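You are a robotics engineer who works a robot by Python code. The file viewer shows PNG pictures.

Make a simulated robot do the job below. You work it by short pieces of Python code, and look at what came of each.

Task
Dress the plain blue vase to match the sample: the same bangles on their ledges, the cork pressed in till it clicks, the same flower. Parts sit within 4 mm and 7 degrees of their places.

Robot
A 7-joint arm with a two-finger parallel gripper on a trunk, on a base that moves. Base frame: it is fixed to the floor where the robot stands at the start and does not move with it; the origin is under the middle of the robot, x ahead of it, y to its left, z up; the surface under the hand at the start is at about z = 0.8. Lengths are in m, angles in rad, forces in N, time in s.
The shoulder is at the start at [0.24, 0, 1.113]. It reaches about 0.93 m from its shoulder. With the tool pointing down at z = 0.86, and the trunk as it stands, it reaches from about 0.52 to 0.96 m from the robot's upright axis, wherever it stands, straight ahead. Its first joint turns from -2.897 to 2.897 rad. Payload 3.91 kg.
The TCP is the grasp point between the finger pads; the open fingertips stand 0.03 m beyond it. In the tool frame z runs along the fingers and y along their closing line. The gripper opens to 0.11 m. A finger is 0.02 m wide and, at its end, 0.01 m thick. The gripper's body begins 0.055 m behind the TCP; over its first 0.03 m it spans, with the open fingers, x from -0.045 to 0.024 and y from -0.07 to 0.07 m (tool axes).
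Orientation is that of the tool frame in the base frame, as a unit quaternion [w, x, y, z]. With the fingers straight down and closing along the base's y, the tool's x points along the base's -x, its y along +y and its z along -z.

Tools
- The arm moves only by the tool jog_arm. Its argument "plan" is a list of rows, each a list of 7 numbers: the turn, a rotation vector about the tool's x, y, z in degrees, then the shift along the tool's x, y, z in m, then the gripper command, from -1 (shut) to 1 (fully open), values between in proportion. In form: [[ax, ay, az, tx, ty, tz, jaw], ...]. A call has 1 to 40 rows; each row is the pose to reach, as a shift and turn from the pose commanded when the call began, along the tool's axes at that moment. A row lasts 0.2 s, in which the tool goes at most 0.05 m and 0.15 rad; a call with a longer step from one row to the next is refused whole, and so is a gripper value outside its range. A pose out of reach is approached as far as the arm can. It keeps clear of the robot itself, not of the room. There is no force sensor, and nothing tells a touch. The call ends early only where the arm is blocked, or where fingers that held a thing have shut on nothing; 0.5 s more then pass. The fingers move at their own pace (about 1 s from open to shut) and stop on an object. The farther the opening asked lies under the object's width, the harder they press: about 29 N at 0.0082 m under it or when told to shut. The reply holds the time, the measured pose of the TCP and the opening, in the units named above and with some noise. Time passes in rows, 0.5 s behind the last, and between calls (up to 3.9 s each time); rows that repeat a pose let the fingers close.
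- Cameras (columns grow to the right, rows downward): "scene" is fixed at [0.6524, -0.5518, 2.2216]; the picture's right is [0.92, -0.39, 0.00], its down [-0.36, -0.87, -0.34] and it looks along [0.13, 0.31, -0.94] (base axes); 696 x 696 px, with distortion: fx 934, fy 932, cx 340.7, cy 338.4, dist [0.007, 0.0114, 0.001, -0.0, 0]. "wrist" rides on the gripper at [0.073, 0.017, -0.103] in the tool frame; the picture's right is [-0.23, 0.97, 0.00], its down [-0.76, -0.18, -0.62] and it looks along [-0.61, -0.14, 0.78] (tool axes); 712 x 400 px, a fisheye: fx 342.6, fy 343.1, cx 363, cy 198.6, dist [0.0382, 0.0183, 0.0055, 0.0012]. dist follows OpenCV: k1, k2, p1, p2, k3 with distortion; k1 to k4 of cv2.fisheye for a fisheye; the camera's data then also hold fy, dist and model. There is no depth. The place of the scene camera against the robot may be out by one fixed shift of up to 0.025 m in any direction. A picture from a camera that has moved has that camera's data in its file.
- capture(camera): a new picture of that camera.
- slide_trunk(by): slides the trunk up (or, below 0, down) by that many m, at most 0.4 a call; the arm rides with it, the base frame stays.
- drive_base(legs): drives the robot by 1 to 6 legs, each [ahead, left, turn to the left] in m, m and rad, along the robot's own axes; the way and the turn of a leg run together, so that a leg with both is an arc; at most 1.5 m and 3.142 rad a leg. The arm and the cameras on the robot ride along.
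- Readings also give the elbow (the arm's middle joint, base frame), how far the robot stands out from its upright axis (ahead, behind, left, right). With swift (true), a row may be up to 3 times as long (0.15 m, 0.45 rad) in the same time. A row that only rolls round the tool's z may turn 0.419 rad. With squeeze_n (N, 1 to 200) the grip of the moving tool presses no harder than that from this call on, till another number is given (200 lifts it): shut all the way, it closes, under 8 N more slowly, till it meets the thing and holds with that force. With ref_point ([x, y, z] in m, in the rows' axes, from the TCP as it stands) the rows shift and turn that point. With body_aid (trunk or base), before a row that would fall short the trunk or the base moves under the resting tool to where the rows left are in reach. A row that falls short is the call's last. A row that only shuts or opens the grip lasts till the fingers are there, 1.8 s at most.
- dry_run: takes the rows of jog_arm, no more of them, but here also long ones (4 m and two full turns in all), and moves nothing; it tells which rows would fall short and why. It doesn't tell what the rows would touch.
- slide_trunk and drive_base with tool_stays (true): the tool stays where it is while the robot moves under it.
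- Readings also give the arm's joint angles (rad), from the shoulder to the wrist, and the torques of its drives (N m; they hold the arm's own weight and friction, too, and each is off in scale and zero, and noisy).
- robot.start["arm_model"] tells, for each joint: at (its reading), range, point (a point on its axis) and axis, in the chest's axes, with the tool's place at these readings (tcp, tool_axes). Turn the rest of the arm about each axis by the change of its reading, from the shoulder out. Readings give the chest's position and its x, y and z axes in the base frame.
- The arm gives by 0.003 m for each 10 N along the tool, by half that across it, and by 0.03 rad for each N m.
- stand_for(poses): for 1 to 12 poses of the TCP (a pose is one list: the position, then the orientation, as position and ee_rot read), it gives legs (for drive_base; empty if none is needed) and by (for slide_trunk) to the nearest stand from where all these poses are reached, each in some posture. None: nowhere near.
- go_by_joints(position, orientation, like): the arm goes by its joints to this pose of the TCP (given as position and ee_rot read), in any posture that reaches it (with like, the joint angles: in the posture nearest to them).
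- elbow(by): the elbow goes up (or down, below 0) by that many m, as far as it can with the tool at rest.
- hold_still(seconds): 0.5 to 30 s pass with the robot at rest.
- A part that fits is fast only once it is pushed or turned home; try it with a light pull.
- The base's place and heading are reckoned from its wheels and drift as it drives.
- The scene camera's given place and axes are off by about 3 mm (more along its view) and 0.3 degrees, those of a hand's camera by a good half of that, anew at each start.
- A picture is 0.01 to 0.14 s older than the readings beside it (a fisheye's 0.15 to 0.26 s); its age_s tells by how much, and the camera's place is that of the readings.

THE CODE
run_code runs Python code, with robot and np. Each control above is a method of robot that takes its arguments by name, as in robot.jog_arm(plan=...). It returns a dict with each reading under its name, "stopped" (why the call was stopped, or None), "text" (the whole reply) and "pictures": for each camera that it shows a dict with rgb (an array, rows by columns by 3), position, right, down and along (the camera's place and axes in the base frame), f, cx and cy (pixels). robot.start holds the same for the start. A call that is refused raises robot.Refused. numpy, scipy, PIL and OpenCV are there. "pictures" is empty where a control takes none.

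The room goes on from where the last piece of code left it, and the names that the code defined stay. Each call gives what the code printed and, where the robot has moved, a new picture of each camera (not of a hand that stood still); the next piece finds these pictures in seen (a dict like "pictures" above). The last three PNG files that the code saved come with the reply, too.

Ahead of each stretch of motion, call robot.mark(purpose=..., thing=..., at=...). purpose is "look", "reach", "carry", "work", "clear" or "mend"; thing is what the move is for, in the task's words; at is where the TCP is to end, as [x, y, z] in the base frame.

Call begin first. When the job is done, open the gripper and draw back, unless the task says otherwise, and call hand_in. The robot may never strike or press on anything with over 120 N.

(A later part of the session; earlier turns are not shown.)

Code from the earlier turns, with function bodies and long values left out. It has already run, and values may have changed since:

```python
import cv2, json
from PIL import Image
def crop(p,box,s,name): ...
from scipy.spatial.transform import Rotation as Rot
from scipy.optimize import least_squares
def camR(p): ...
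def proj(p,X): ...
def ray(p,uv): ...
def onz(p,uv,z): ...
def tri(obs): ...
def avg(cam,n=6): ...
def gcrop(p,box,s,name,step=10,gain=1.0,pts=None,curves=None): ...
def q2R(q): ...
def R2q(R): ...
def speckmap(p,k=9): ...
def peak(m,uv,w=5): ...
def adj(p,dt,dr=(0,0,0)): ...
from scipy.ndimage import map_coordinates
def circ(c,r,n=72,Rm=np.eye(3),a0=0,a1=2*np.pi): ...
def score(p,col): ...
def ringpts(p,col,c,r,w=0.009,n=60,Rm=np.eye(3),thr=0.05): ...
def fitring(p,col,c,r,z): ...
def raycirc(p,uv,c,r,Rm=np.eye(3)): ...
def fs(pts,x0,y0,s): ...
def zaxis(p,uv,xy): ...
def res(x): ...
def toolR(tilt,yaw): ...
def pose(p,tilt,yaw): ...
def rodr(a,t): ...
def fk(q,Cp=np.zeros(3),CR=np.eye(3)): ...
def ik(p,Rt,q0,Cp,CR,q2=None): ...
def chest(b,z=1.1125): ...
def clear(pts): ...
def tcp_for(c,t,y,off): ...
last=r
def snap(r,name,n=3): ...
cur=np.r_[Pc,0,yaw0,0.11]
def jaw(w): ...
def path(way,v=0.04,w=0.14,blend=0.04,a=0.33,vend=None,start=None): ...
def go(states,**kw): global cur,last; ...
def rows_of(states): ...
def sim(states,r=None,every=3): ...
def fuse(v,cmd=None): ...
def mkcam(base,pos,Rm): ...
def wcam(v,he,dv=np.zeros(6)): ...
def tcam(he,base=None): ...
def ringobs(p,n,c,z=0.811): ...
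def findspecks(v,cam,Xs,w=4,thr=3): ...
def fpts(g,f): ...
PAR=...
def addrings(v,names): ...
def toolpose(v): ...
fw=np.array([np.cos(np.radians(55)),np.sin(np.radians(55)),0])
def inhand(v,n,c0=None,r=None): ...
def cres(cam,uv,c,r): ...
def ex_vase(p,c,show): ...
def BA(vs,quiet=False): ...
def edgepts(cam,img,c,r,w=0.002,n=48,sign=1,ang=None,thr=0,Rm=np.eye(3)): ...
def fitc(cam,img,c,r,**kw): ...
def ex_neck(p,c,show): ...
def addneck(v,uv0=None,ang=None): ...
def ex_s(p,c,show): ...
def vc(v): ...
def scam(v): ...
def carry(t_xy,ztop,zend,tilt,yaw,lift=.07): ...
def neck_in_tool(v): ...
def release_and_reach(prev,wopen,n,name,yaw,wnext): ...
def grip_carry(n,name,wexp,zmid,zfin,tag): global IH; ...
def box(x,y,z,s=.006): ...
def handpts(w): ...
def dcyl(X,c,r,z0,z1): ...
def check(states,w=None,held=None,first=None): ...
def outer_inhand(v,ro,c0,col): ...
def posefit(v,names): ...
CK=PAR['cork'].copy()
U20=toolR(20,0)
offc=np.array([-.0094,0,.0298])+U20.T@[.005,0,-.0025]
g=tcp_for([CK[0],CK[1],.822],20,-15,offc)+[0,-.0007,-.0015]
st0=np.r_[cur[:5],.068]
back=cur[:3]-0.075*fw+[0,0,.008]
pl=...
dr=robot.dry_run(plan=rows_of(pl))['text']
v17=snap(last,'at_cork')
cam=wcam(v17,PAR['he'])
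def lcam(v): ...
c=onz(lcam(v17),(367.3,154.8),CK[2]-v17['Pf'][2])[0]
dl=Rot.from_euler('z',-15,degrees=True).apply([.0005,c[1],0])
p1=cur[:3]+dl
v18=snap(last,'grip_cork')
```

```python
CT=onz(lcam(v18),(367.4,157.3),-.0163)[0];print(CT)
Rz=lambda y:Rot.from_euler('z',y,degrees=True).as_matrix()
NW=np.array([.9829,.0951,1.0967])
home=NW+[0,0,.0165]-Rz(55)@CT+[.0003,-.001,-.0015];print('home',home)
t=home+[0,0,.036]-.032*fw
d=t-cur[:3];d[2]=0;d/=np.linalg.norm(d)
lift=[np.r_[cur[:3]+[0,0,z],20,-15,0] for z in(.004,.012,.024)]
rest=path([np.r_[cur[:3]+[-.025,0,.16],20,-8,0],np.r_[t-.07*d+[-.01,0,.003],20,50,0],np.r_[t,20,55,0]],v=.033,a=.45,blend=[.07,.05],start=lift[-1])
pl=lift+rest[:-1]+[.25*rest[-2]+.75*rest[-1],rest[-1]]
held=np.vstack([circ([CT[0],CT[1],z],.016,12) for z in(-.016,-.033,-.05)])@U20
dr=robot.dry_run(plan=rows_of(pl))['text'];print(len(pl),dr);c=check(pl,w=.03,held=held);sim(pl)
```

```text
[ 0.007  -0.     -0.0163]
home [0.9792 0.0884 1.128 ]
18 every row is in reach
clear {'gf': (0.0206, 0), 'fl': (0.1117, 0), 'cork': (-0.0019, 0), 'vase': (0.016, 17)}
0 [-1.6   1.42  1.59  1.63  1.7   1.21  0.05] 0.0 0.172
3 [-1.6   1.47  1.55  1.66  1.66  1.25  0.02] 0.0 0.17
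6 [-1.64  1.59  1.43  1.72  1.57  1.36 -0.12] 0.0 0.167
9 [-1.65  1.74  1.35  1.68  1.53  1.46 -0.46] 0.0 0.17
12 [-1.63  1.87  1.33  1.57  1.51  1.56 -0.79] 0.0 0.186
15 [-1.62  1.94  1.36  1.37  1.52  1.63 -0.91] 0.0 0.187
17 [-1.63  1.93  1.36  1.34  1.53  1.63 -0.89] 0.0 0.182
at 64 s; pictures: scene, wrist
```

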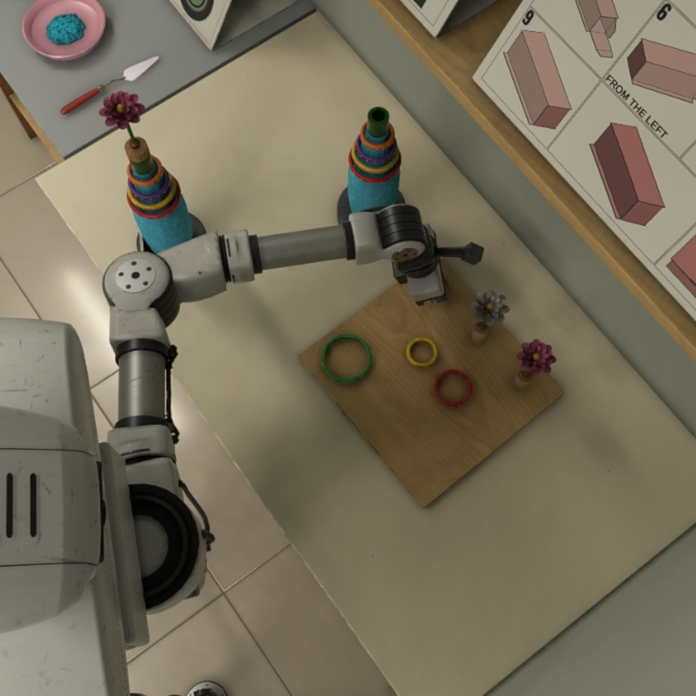

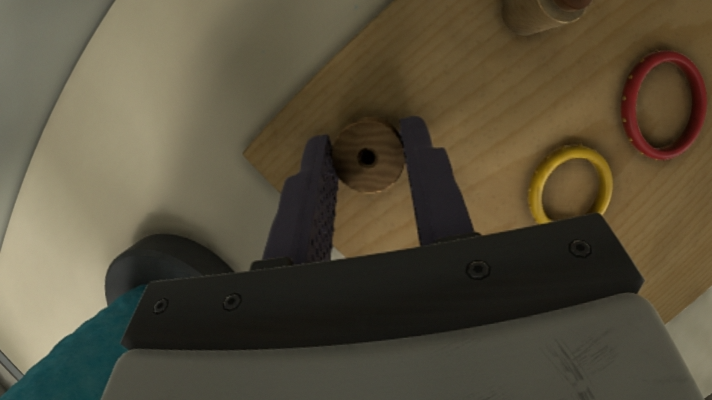

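```python
robot.mark(purpose='carry',thing='cork',at=[float(v) for v in home])
go(pl)
v19=snap(last,'cork_near');fuse(v19,cur.copy());IH=U20.T@CT;N=neck_in_tool(v19)
gcrop(v19['w'],(290,50,460,220),6,'a.png',step=10,gain=1.6,curves=[proj(wcam(v19,PAR['he']),circ(N,.00995))])
gcrop(v19['s'],(330,50,430,190),8,'b.png',step=10,gain=1.6)
```

```text
rows 18 stopped None cmd [ 0.9608  0.0622  1.164  20.     55.      0.    ] err [-0.0012 -0.0004  0.0033] rot err [ 0.0027 -0.0054 -0.0013] grip 0.0301
 q [-1.63, 1.946, 1.36, 1.34, 1.522, 1.627, -0.887] tau [0.74, 18.01, -9.54, -1.93, 0.27, -0.19, -0.08] elbow [0.5755, -0.0367, 1.249] chest [0.4047, -0.3452, 1.1095]
cam in tool [ 0.0752  0.0184 -0.1017] [-0.4772 -0.6035  1.7234] fk err [ 0.0008  0.0008 -0.0018]
cork_near spread mm [[-1.1099 -0.8287  0.8418]
 [ 1.3968  0.8702  0.1597]
 [-0.2869 -0.0416 -1.0015]] rot [array([-0.4704, -0.5589, -0.0099]), array([ 0.6497,  0.7553, -0.0408]), array([-0.1793, -0.1963,  0.0507])] vs cmd [-0.1106  0.4106  2.4582]
circle [0.9821 0.0962 0.0099] 48 48 0.00013
 speck 3 [-1.2 -0.8] 3.8
 speck 4 [-1.2 -0.7] 8.2
 speck 5 [-1.3 -0.7] 5.0
 speck 11 [-0.7 -0.6] 15.8
 speck 12 [-0.7 -0.7] 8.1
neck world [0.9821 0.0962 1.0965] ring world [0.9648 0.0683 1.1502]
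at 68 s; pictures: scene, wrist, a.png, b.png
```

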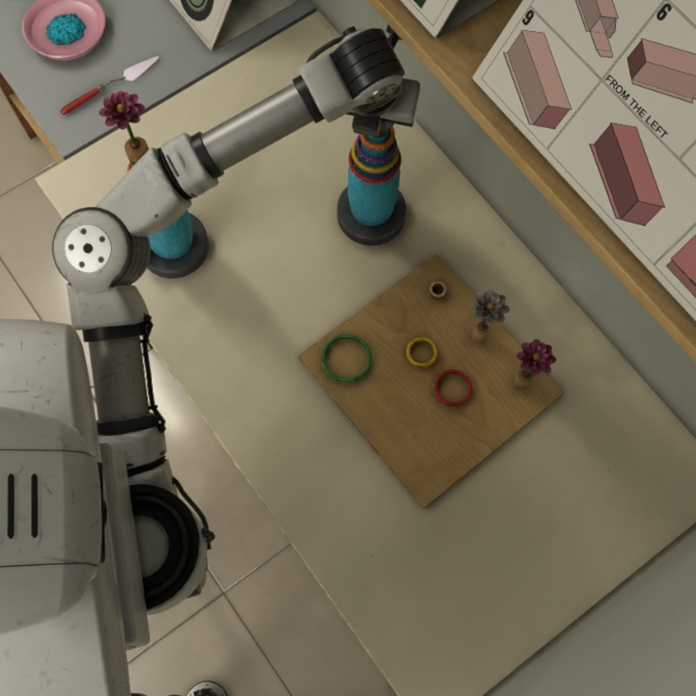

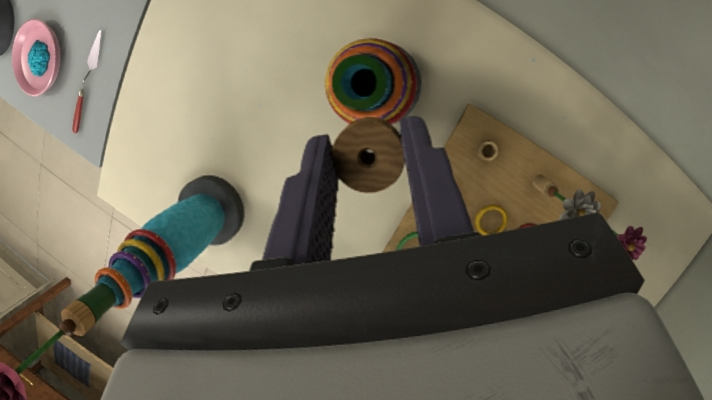

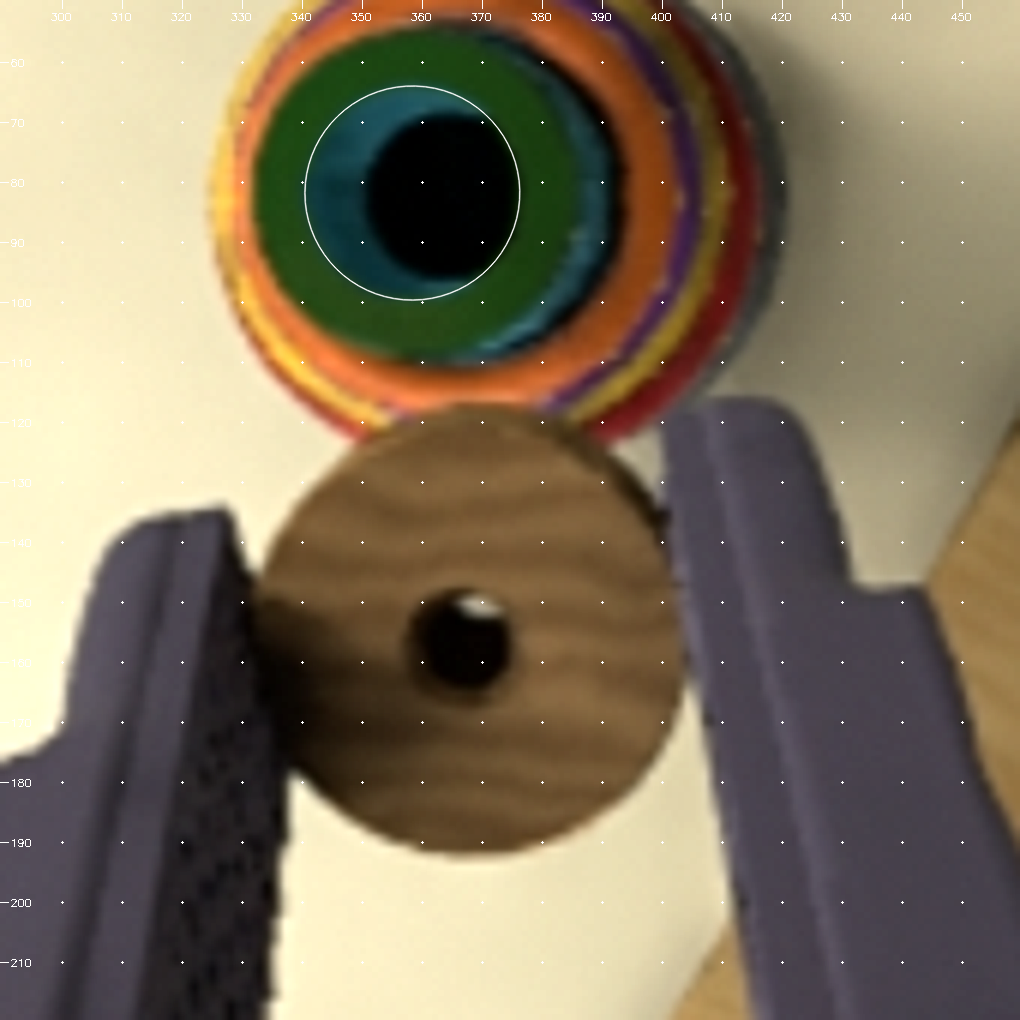

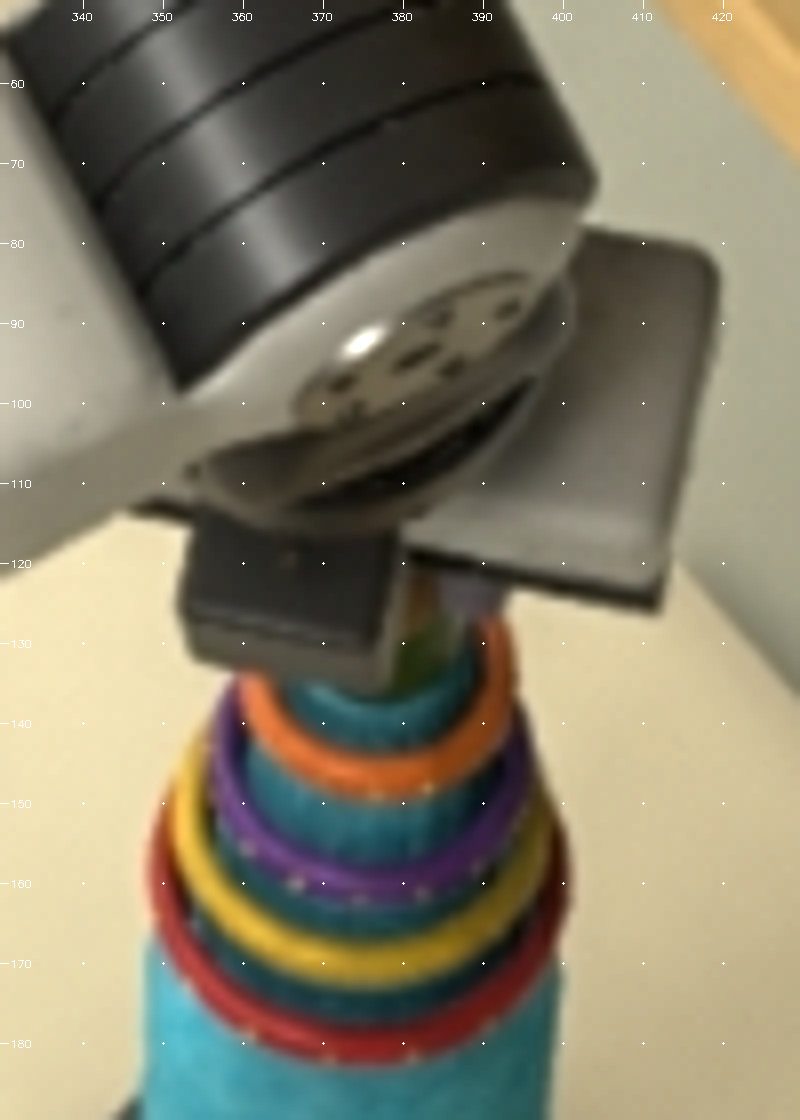

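```python
def rg(v): return v['w']['f32'][...,0]-v['w']['f32'][...,1]
def rb(v): return v['w']['f32'][...,0]-v['w']['f32'][...,2]
cam=wcam(v19,PAR['he'])
_,Oc,Or=fitc(cam,rb(v19),[*N[:2],1.054],.0245,sign=-1,thr=1,w=.0015);_,Oi,Oir=fitc(cam,rg(v19),[*N[:2],1.054],.019,sign=1,thr=1,w=.0015,ang=(-110,40))
N19=N.copy();print('orange rel neck',Oc-N)
dl=N-(v19['Pf']+v19['Rf']@IH);dl[2]=0
go(path([np.r_[cur[:3]+dl-[0,0,.005],20,55,0],np.r_[cur[:3]+dl-[0,0,.0197],20,55,0]],v=.014,blend=.008))
v20=snap(last,'cork_over');fuse(v20,cur.copy());cam=wcam(v20,PAR['he'])
print('cork top',v20['Pf']+v20['Rf']@IH)
gcrop(v20['w'],(310,70,430,200),8,'a.png',step=10,gain=1.7,curves=[proj(cam,circ(Oc,Or)),proj(cam,circ(N19,.015))])
```

```text
circle [0.9828 0.0955 0.0247] 34 37 0.00012
circle [0.9821 0.0962 0.0198] 48 48 0.00015
orange rel neck [ 0.0007 -0.0007 -0.0425]
rows 6 stopped None cmd [ 0.9781  0.0901  1.1443 20.     55.      0.    ] err [-0.0019  0.0005  0.0014] rot err [ 0.0027 -0.0054 -0.0013] grip 0.0301
 q [-1.576, 1.913, 1.407, 1.229, 1.557, 1.59, -0.817] tau [1.47, 19.12, -8.99, -1.87, 0.34, -0.24, -0.07] elbow [0.5933, -0.0372, 1.2329] chest [0.4047, -0.3452, 1.1095]
cam in tool [ 0.0747  0.0178 -0.102 ] [-0.4778 -0.6039  1.7242] fk err [ 0.0008 -0.     -0.0003]
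cork_over spread mm [[-0.8134 -0.4974  0.2843]
 [ 0.8694  1.0223 -0.2944]
 [-0.056  -0.5249  0.0101]] rot [array([-0.4486, -0.655 ,  0.7135]), array([ 0.0961,  0.96  , -0.1702]), array([ 0.3525, -0.305 , -0.5433])] vs cmd [-1.0798  0.9934  1.1157]
cork top [0.9811 0.0968 1.1292]
at 70 s; pictures: scene, wrist, a.png
```

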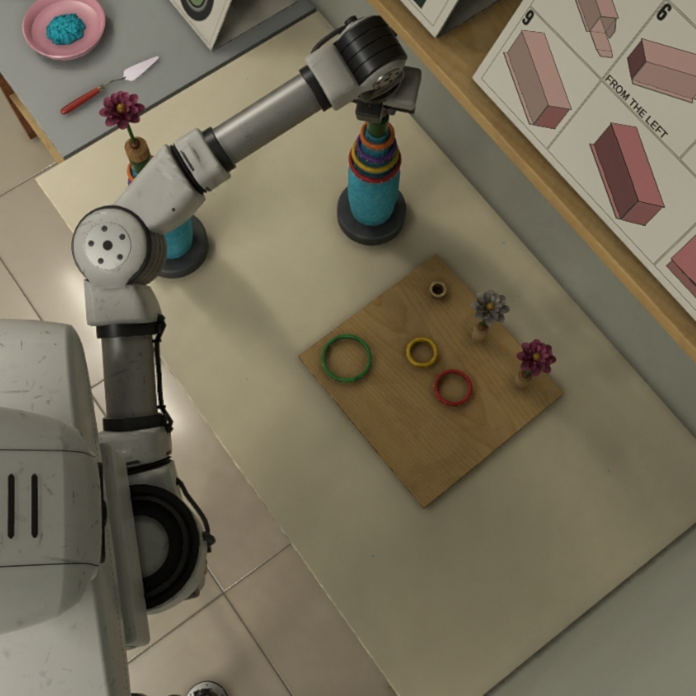

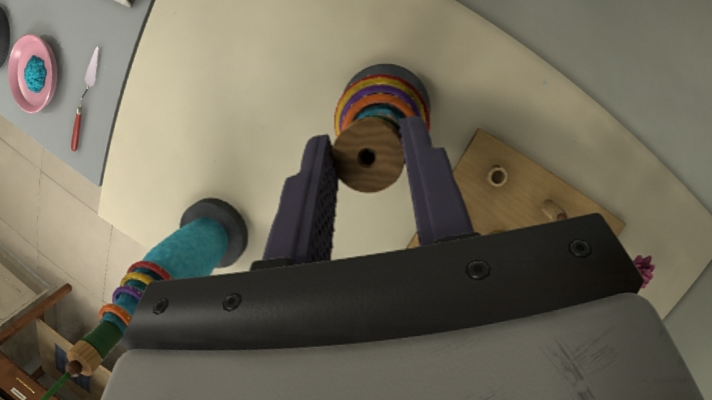

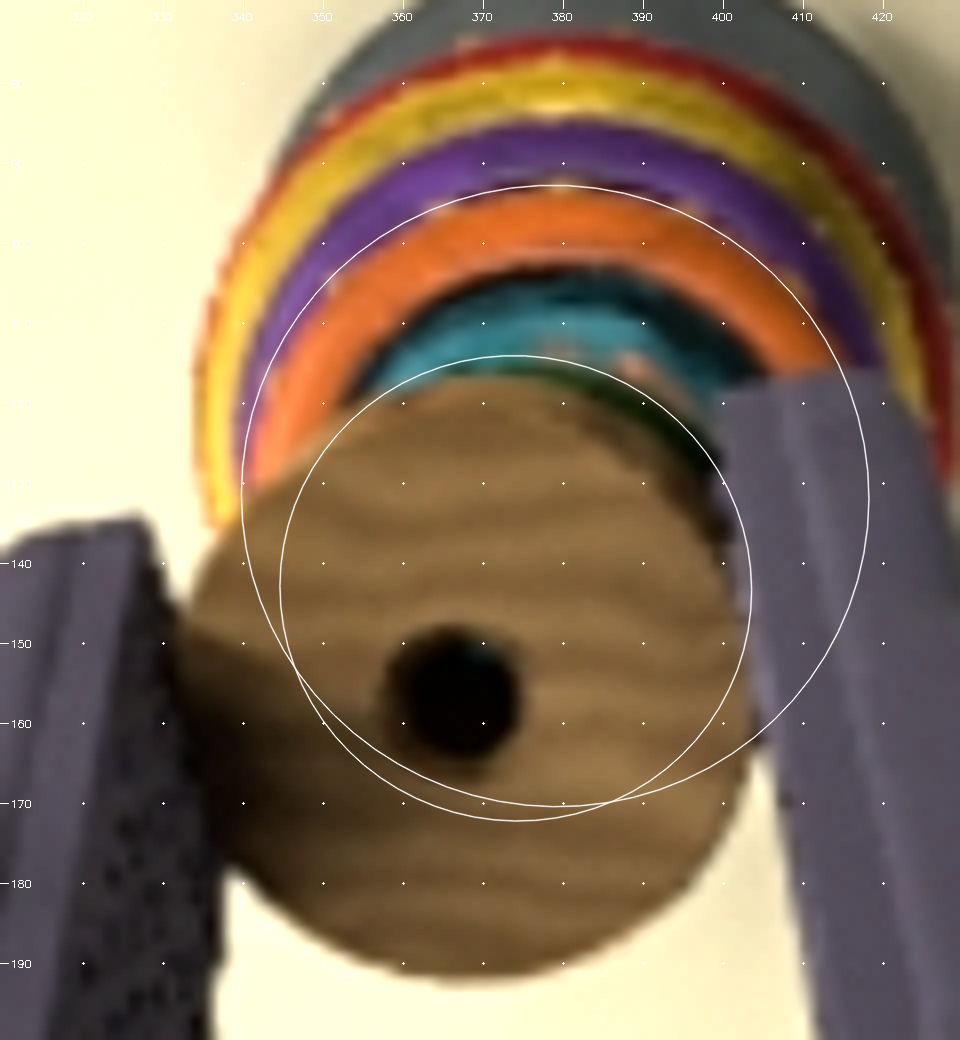

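```python
def force(r,tau0):
    q=np.array(r['joint angles']);Cp=np.array(r['chest position']);CR=np.array(r['chest axes']).T
    f=lambda q:(lambda a:a[0]+a[1]@IH)(fk(q,Cp,CR));J=np.array([(f(q+1e-5*e)-f(q))/1e-5 for e in np.eye(7)])
    w=1/np.array([.4,.7,.7,.5,.1,.1,.1]);F=np.linalg.lstsq(J*w[:,None],-(np.array(r['joint torques'])-tau0)*w,rcond=None)[0];print(' force on tool',F.round(1));return F
tau0=np.array(last['joint torques']);tau0[0]=1.0
robot.mark(purpose='work',thing='cork',at=[float(v) for v in cur[:3]+[.0009,-.0012,-.0162]])
p=cur[:3]+[.0009,-.0012,0]
go([np.r_[p-[0,0,z],20,55,0] for z in(0.0003,.002,.005,.008,.011)])
force(last,tau0)
v21=snap(last,'cork_in');fuse(v21,cur.copy());cam=wcam(v21,PAR['he'])
print('cork top',v21['Pf']+v21['Rf']@IH)
gcrop(v21['w'],(310,70,430,200),8,'a.png',step=10,gain=1.7,curves=[proj(cam,circ(Oc,Or)),proj(cam,circ(N19,.015))])
```

```text
rows 5 stopped None cmd [ 0.979   0.0889  1.1333 20.     55.      0.    ] err [0.0001 0.0004 0.0019] rot err [ 0.0027 -0.0054 -0.0013] grip 0.0301
 q [-1.58, 1.897, 1.415, 1.25, 1.566, 1.576, -0.833] tau [0.68, 19.56, -9.4, -1.66, 0.3, -0.18, -0.1] elbow [0.5894, -0.0348, 1.2305] chest [0.4048, -0.3452, 1.1095]
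 force on tool [ 0.6  0.4 -0.8]
cam in tool [ 0.0733  0.0171 -0.1015] [-0.4773 -0.6039  1.7257] fk err [-0.0004 -0.0002 -0.0018]
cork_in spread mm [[-0.0452 -0.2562  1.0925]
 [ 0.464   0.6971 -0.384 ]
 [-0.4189 -0.4409 -0.7085]] rot [array([ 0.1513, -0.4089,  0.9247]), array([ 1.2462,  1.1783, -1.3434]), array([-1.3975, -0.7693,  0.4187])] vs cmd [0.152  0.6521 0.8075]
cork top [0.9833 0.0953 1.1178]
at 71 s; pictures: scene, wrist, a.png
```

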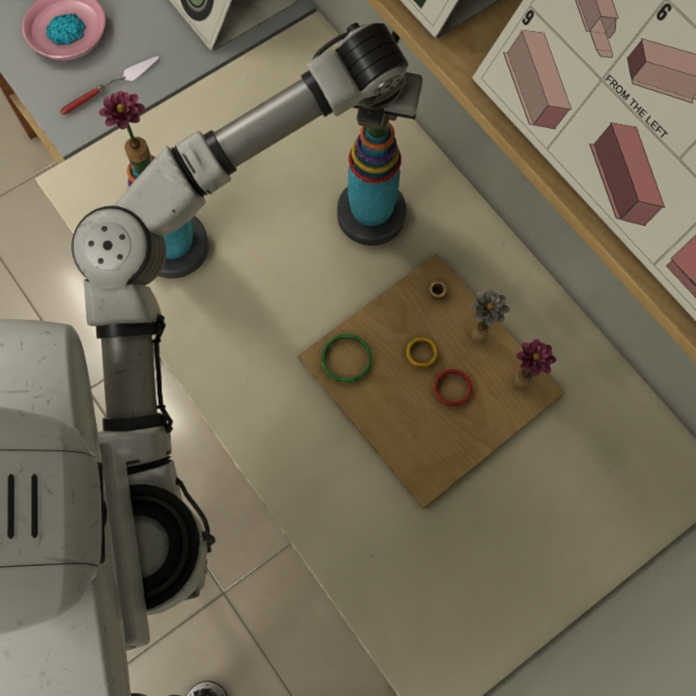

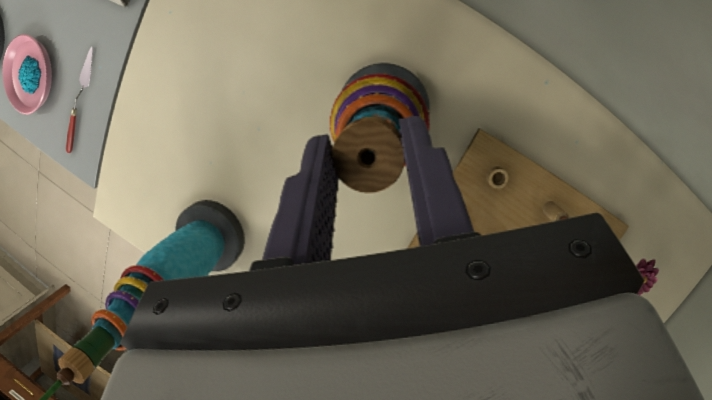

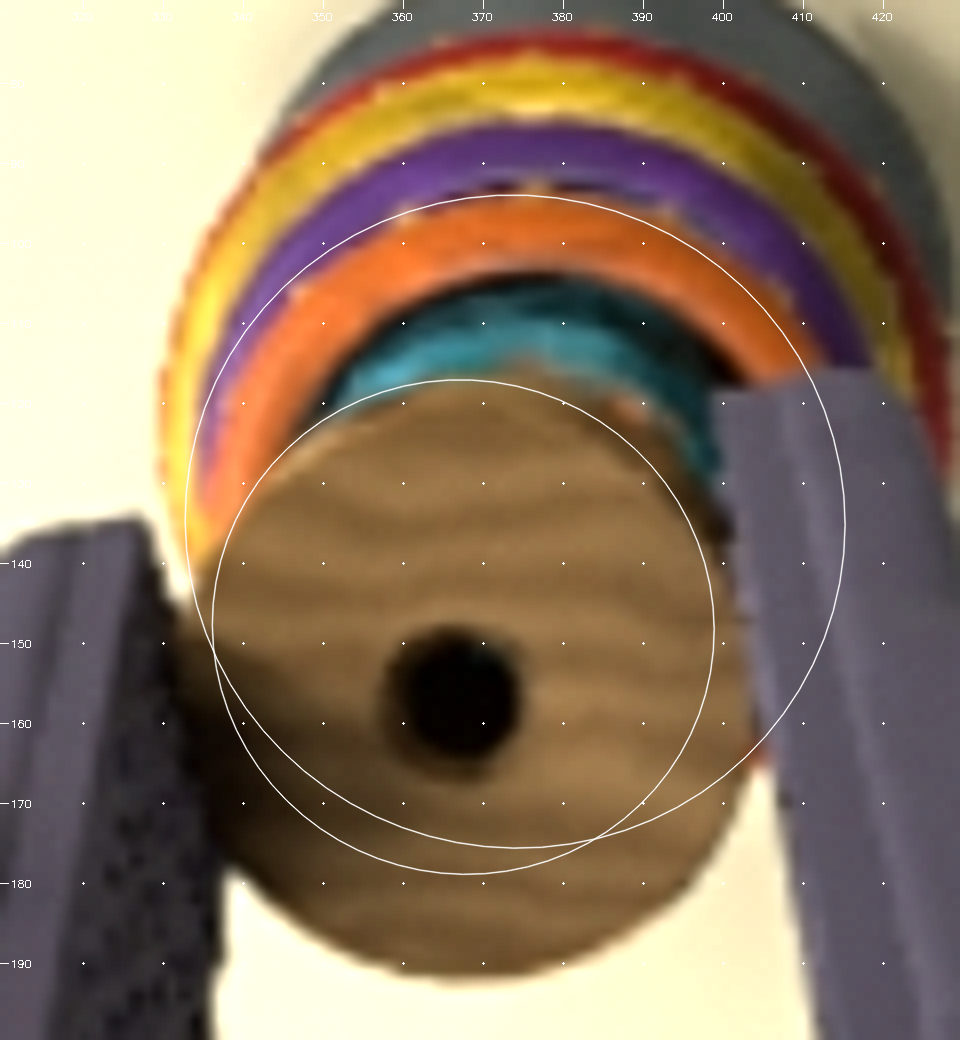

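```python
tau0=(tau0+np.array(last['joint torques']))/2
p=cur[:3]+[-.0003,.0002,0]
go([np.r_[p-[0,0,z],20,55,0] for z in(.002,.0045,.007,.009,.0108,.012)])
force(last,tau0)
v22=snap(last,'cork_press');fuse(v22,cur.copy());cam=wcam(v22,PAR['he'])
print('cork top',v22['Pf']+v22['Rf']@IH)
gcrop(v22['w'],(310,70,430,200),8,'a.png',step=10,gain=1.7,curves=[proj(cam,circ(Oc,Or)),proj(cam,circ(N19,.015))])
```

```text
rows 6 stopped None cmd [ 0.9787  0.0891  1.1213 20.     55.      0.    ] err [ 0.0002 -0.0002  0.0104] rot err [ 0.0104 -0.0143 -0.0064] grip 0.0299
 q [-1.59, 1.892, 1.417, 1.271, 1.576, 1.56, -0.841] tau [-0.39, 11.07, -2.66, -0.28, -0.53, 1.25, -0.15] elbow [0.593, -0.034, 1.2285] chest [0.4038, -0.3463, 1.1117]
 force on tool [ 2.7  0.1 15.8]
cam in tool [ 0.0733  0.0179 -0.1028] [-0.4787 -0.6004  1.7225] fk err [-0.0012 -0.0007  0.001 ]
cork_press spread mm [[ 0.0546  0.1637 -0.2154]
 [ 1.1334  0.3428 -0.5466]
 [-1.188  -0.5065  0.762 ]] rot [array([-0.5059,  0.6645, -0.7386]), array([-0.529, -0.794,  0.259]), array([1.0349, 0.1295, 0.4796])] vs cmd [ 0.1522 -0.3677 10.6154]
cork top [0.9831 0.0946 1.1157]
at 72 s; pictures: scene, wrist, a.png
```

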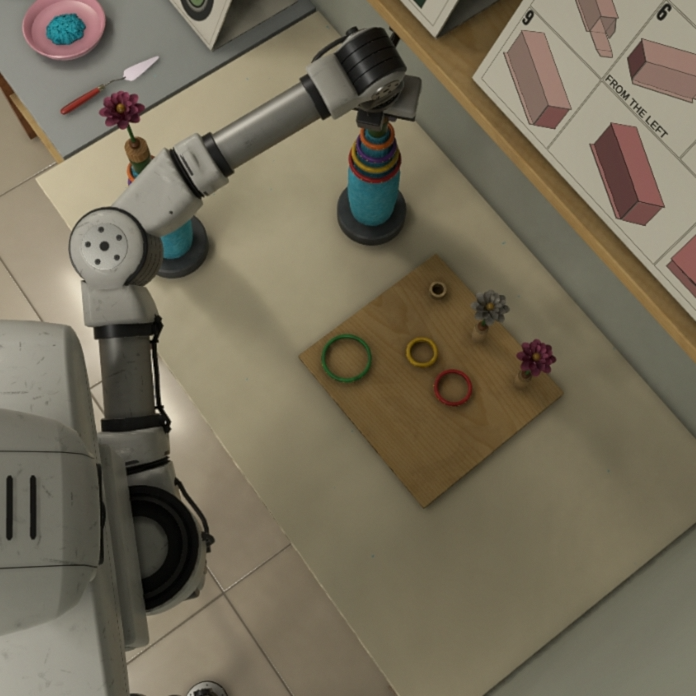

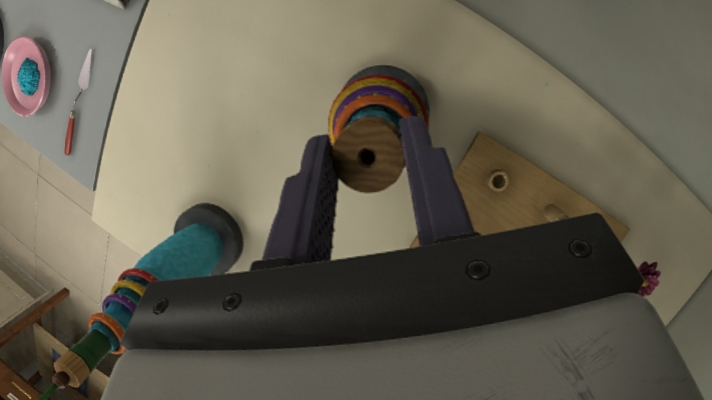

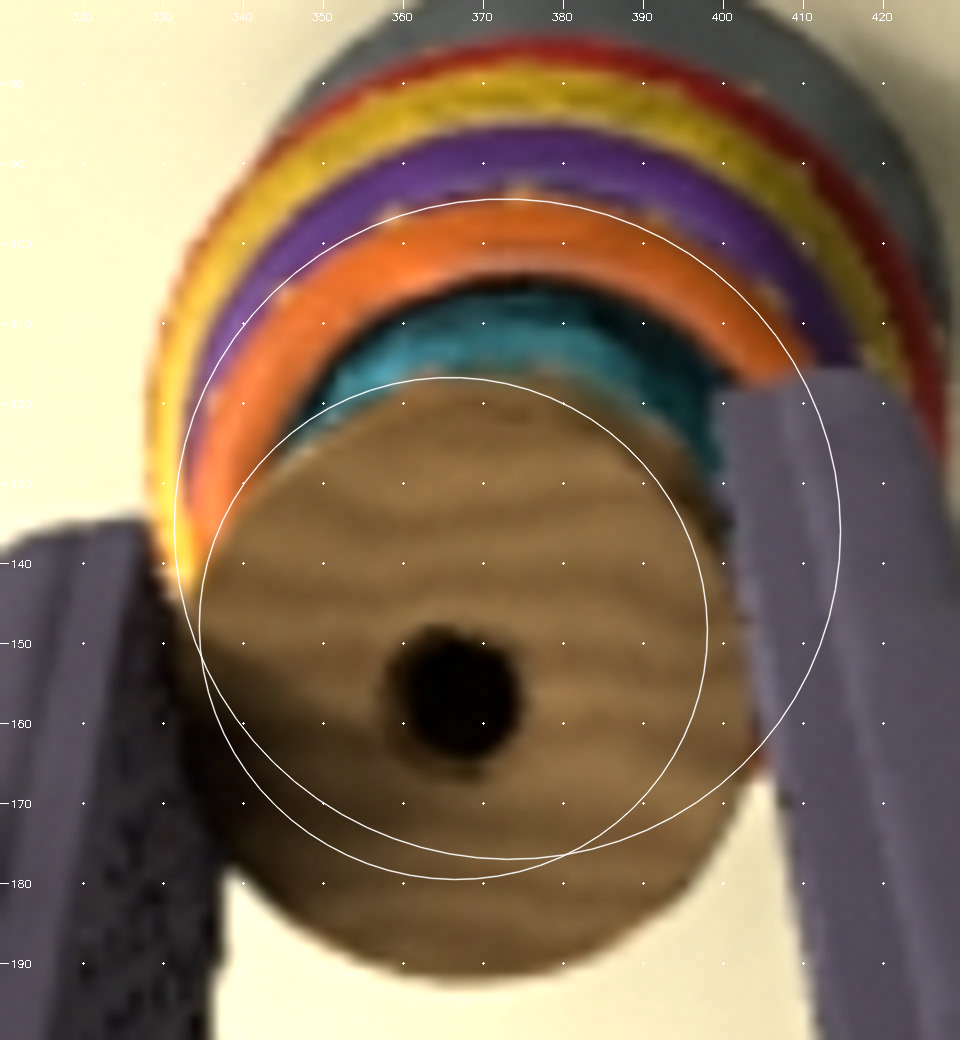

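```python
p=cur[:3].copy()
go([np.r_[p-[0,0,z],20,55,0] for z in(.0025,.005,.0075)])
force(last,tau0)
v23=snap(last,'cork_press2');fuse(v23,cur.copy());cam=wcam(v23,PAR['he'])
print('cork top',v23['Pf']+v23['Rf']@IH)
gcrop(v23['w'],(310,70,430,200),8,'a.png',step=10,gain=1.7,curves=[proj(cam,circ(Oc,Or)),proj(cam,circ(N19,.015))])
```

```text
rows 3 stopped None cmd [ 0.9787  0.0891  1.1138 20.     55.      0.    ] err [-0.0007 -0.0015  0.0168] rot err [ 0.0178 -0.0201 -0.0046] grip 0.0299
 q [-1.593, 1.888, 1.419, 1.283, 1.583, 1.552, -0.85] tau [0.41, 4.92, 1.81, 1.06, -1.64, 2.19, -0.1] elbow [0.5889, -0.0319, 1.2279] chest [0.4033, -0.3465, 1.1119]
 force on tool [ 3.8  2.1 27.5]
cam in tool [ 0.0734  0.0174 -0.1019] [-0.477  -0.6037  1.724 ] fk err [-0.     -0.0004 -0.0003]
cork_press2 spread mm [[-0.2347 -0.1348  0.4598]
 [ 0.495   0.6905 -0.6162]
 [-0.2603 -0.5558  0.1563]] rot [array([-0.1558, -0.7739,  0.3154]), array([ 1.1801,  0.701 , -0.2749]), array([-1.0243,  0.0729, -0.0405])] vs cmd [-0.4585 -1.3693 16.3402]
cork top [0.9826 0.0937 1.114 ]
at 73 s; pictures: scene, wrist, a.png
```

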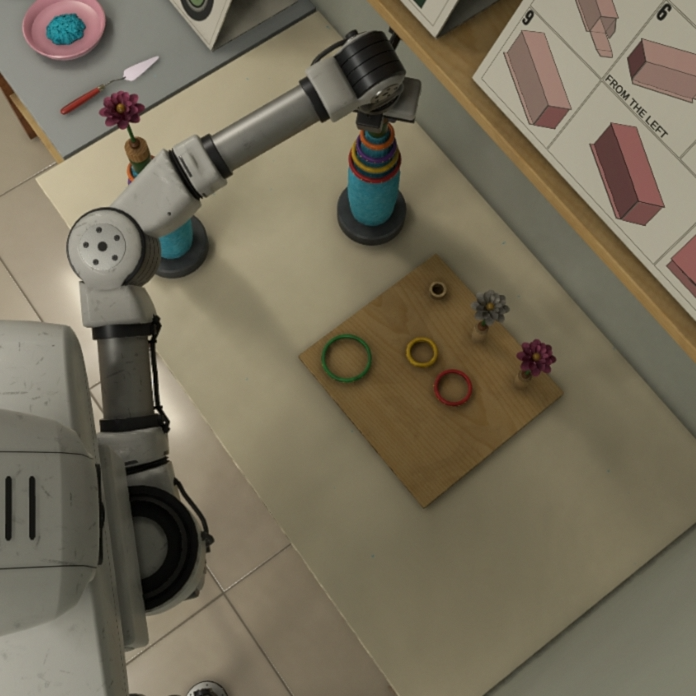

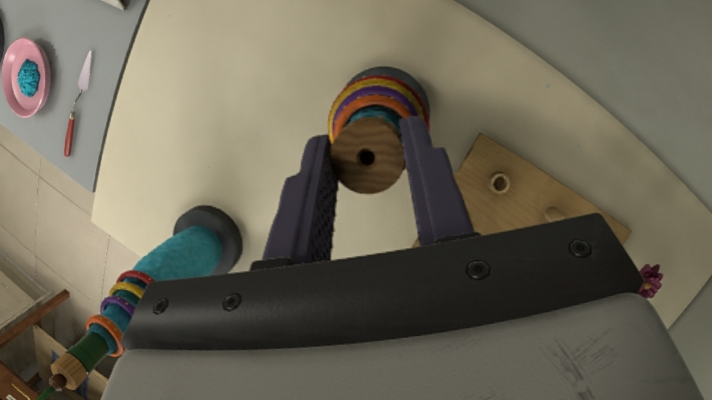

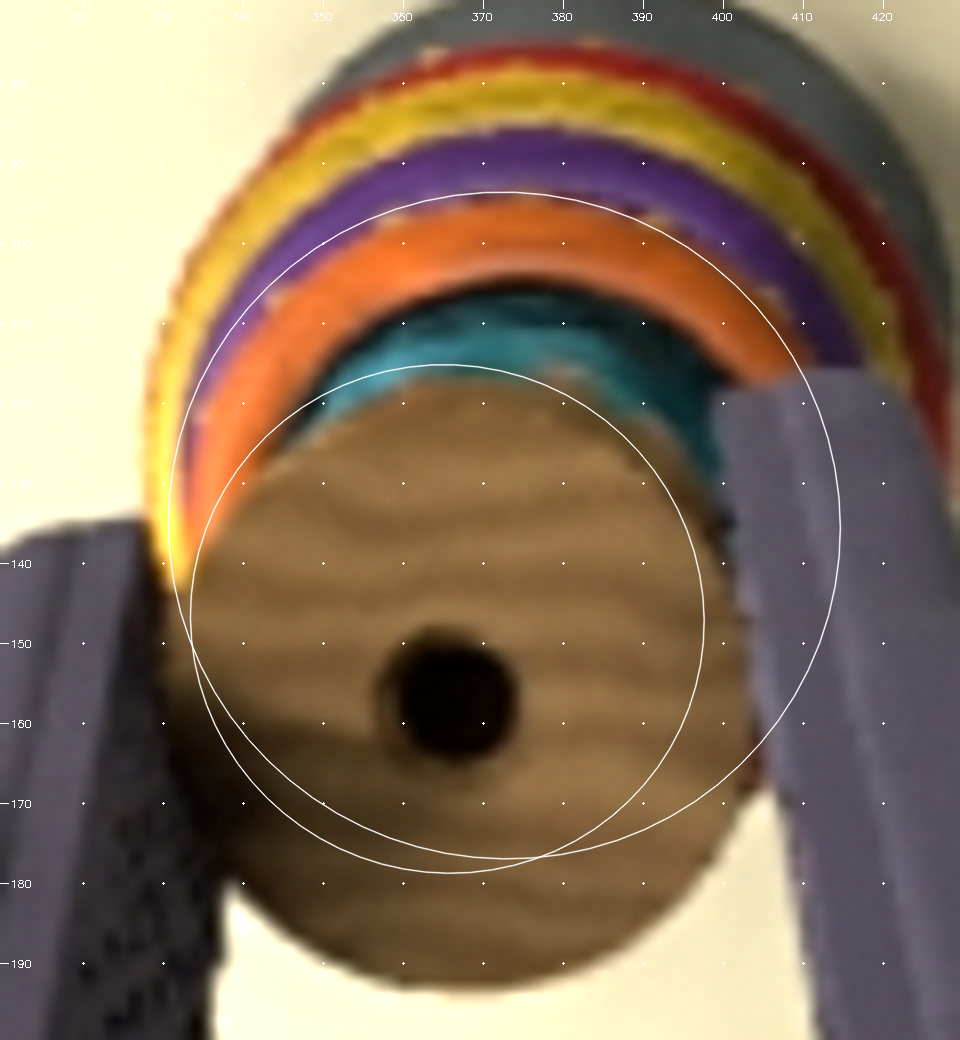

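```python
p=cur[:3].copy()
go([np.r_[p[0],p[1]-.0005,z,20,55,0] for z in(1.118,1.124,1.129,1.1315,1.1332)])
force(last,tau0)
v24=snap(last,'cork_pull');fuse(v24,cur.copy());cam=wcam(v24,PAR['he'])
print('cork top',v24['Pf']+v24['Rf']@IH)
gcrop(v24['w'],(310,70,430,200),8,'a.png',step=10,gain=1.7,curves=[proj(cam,circ(Oc,Or)),proj(cam,circ(N19,.015))])
```

```text
rows 5 stopped None cmd [ 0.9787  0.0886  1.1332 20.     55.      0.    ] err [0.0004 0.0003 0.0013] rot err [ 0.0016 -0.0033 -0.0021] grip 0.03
 q [-1.58, 1.899, 1.417, 1.25, 1.564, 1.576, -0.833] tau [0.4, 20.09, -9.75, -1.46, 0.22, -0.05, -0.1] elbow [0.5946, -0.0356, 1.2301] chest [0.4048, -0.3449, 1.1097]
 force on tool [ 1.1  0.9 -1.3]
cam in tool [ 0.0745  0.0172 -0.1036] [-0.4774 -0.5983  1.7235] fk err [-0.0006  0.0004 -0.0008]
cork_pull spread mm [[-0.174  -0.5488 -0.0143]
 [ 0.9109  0.7211  0.8272]
 [-0.7369 -0.1723 -0.8128]] rot [array([-0.3506,  1.391 , -0.2628]), array([ 0.9151, -1.8189,  0.1196]), array([-0.5644,  0.428 ,  0.1433])] vs cmd [0.5808 0.8448 1.3143]
cork top [0.9834 0.0951 1.1182]
at 74 s; pictures: scene, wrist, a.png
```

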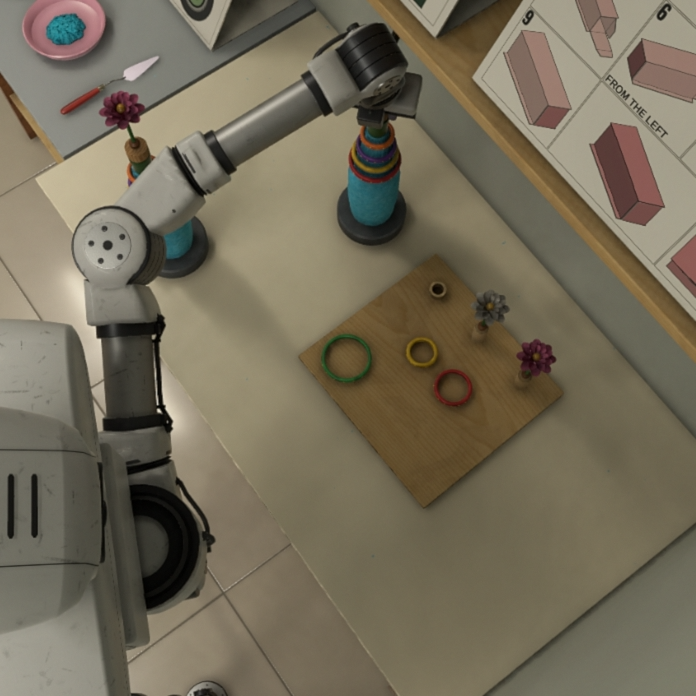

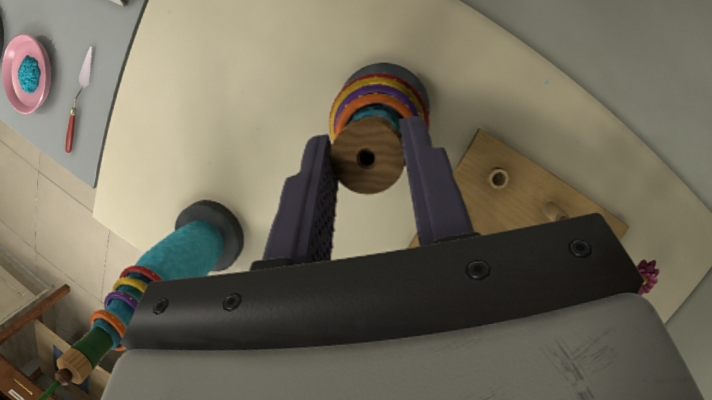

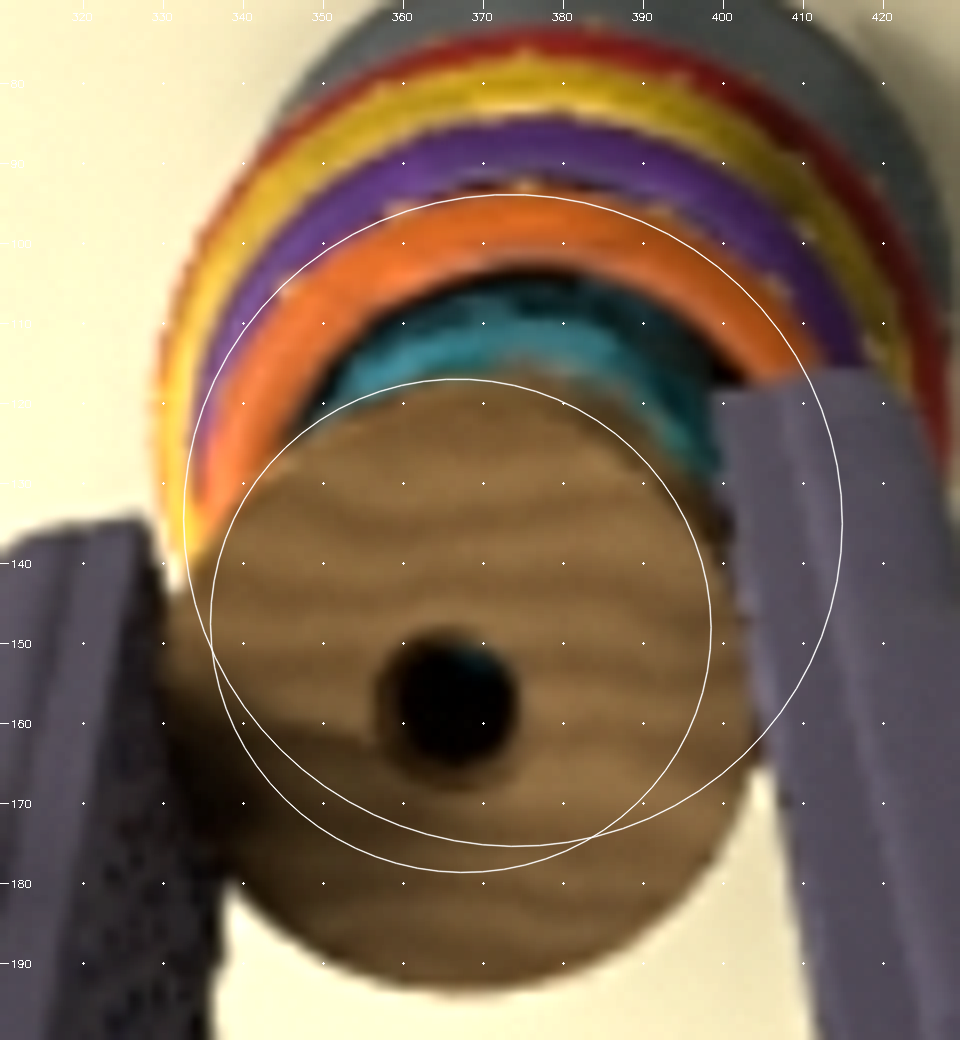

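```python
def reg(A,B,mask,scale=True):
    ys,xs=np.nonzero(mask);cx,cy=xs.mean(),ys.mean();A=cv2.GaussianBlur(A,(0,0),.7);B=cv2.GaussianBlur(B,(0,0),.7);a=A[ys,xs]
    def f(x):
        s=x[2] if scale else 0
        b=np.stack([map_coordinates(B[...,k],[ys+x[1]+s*(ys-cy),xs+x[0]+s*(xs-cx)],order=1) for k in range(3)],1)
        return (b*(a.mean()/b.mean())-a).ravel()
    o=least_squares(f,[.13,.13,.001],x_scale=[1,1,.02],diff_step=None,loss='soft_l1',f_scale=5,jac=lambda x:np.array([(f(x+d)-f(x-d))/(2*d.sum()) for d in np.diag([.2,.2,.004])]).T);return o.x
yy,xx=np.mgrid[:400,:712]
mr=(np.hypot(xx-377,yy-128)<50)&(yy<113)|((np.hypot(xx-377,yy-128)<50)&(xx<342)&(yy<126))
mc=(np.hypot(xx-367.4,yy-157)<39)&(abs(xx-369)<24)&(yy>125)
ms_=np.zeros((696,696),bool);ms_[145:250,332:410]=1
for v in(v21,v22,v23,v24):
    print(v['name'],'rings',reg(v21['w']['f32'],v['w']['f32'],mr),'cork',reg(v21['w']['f32'],v['w']['f32'],mc),'scene vase',reg(v21['s']['f32'],v['s']['f32'],ms_,False))
Image.fromarray(np.hstack([gcrop(v['s'],(350,100,410,170),6,None,step=10,gain=1.8) for v in(v21,v22,v23,v24)])).save('a.png')
```

```text
cork_in rings [ 0. -0. -0.] cork [-0. -0. -0.] scene vase [0.    0.    0.001]
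cork_press rings [-1.5186  0.3786  0.0013] cork [ 0.0975 -0.0548  0.0055] scene vase [-0.0115  0.0067  0.001 ]
cork_press2 rings [-1.5818  0.7673  0.004 ] cork [-0.6296  0.6187  0.0286] scene vase [-0.0421  0.0506  0.001 ]
cork_pull rings [-0.6829 -0.482   0.001 ] cork [-0.6699  0.8307  0.0234] scene vase [0.0019 0.0092 0.001 ]
at 74 s; pictures: a.png
```

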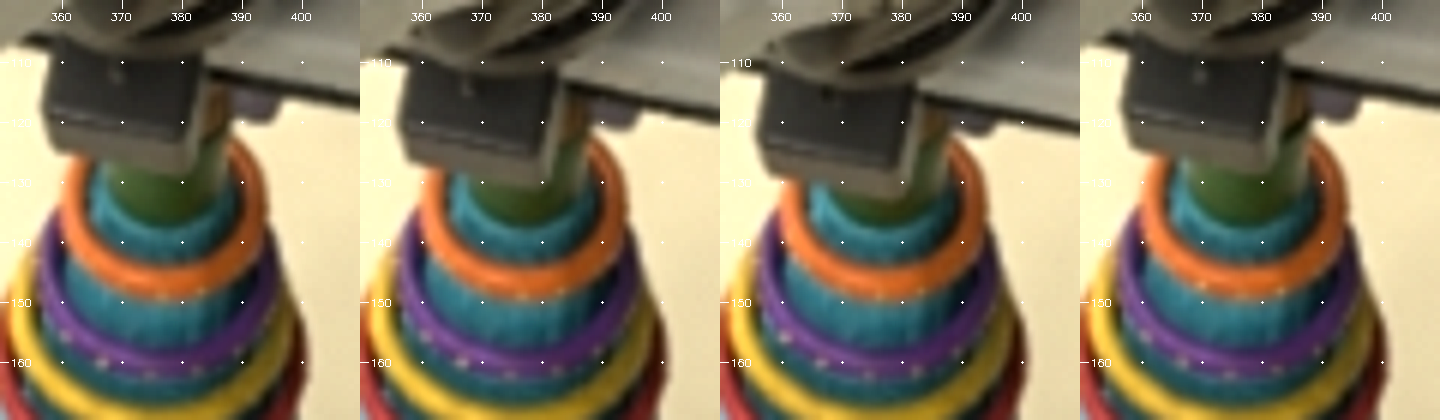

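```python
sc=scam(v24)
Image.fromarray(np.hstack([gcrop(v['s'],(372,108,394,136),13,None,step=5,gain=2.4) for v in(v17,v20,v21,v22,v23,v24)])).save('a.png')
zs=np.arange(1.088,1.112,.0015)
print(zs)
for v in(v17,v20,v21,v22,v23,v24):
    pr=[]
    for a in np.radians([-85,-78,-70]):
        uv=proj(sc,np.c_[PAR['V'][0]+.015*np.cos(a)+0*zs,PAR['V'][1]+.015*np.sin(a)+0*zs,zs]);pr.append([map_coordinates(v['s']['f32'][...,k],[uv[:,1],uv[:,0]],order=1) for k in(0,1)])
    pr=np.mean(pr,0);print(v['name'],'\n R',pr[0].round().astype(int),'\n G',pr[1].round().astype(int))
a=gcrop(v24['s'],(420,272,456,308),14,None,step=5,gain=1.8);b=gcrop(v24['w'],(480,160,516,196),14,None,step=5,gain=1.8);c=gcrop(v19['w'],(471,132,507,168),14,None,step=5,gain=1.8)
Image.fromarray(np.hstack([a,b,c])).save('b.png')
gcrop(v19['w'],(0,260,150,400),8,'c.png',step=10,gain=1.6)
```

```text
[1.088  1.0895 1.091  1.0925 1.094  1.0955 1.097  1.0985 1.1    1.1015 1.103  1.1045 1.106  1.1075 1.109  1.1105 1.112 ]
at_cork 
 R [33 33 34 34 32 28 24 20 19 19 20 20 19 16 14 12 11] 
 G [43 43 44 45 44 42 40 39 41 43 44 44 43 40 36 34 32]
cork_over 
 R [33 32 32 32 30 27 21 16 12 10  9  9  9  8  8 10 14] 
 G [37 37 37 37 36 33 28 24 21 20 19 18 17 15 13 13 15]
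cork_in 
 R [36 36 35 35 33 31 29 32 38 43 46 47 47 46 45 43 42] 
 G [38 38 38 37 34 30 27 28 32 36 38 38 37 37 35 34 33]
cork_press 
 R [33 33 32 32 31 32 35 39 43 44 44 43 42 41 40 38 35] 
 G [37 36 35 34 32 30 31 33 35 35 35 34 33 32 32 30 29]
cork_press2 
 R [35 35 34 33 33 33 36 40 43 44 44 43 41 39 35 30 27] 
 G [38 37 36 35 32 31 32 34 36 36 35 34 33 32 29 26 24]
cork_pull 
 R [35 35 36 37 35 31 26 21 19 23 29 36 41 44 44 44 43] 
 G [38 38 39 39 37 34 28 23 20 22 26 31 35 36 36 36 35]
at 74 s; pictures: a.png, b.png, c.png
```

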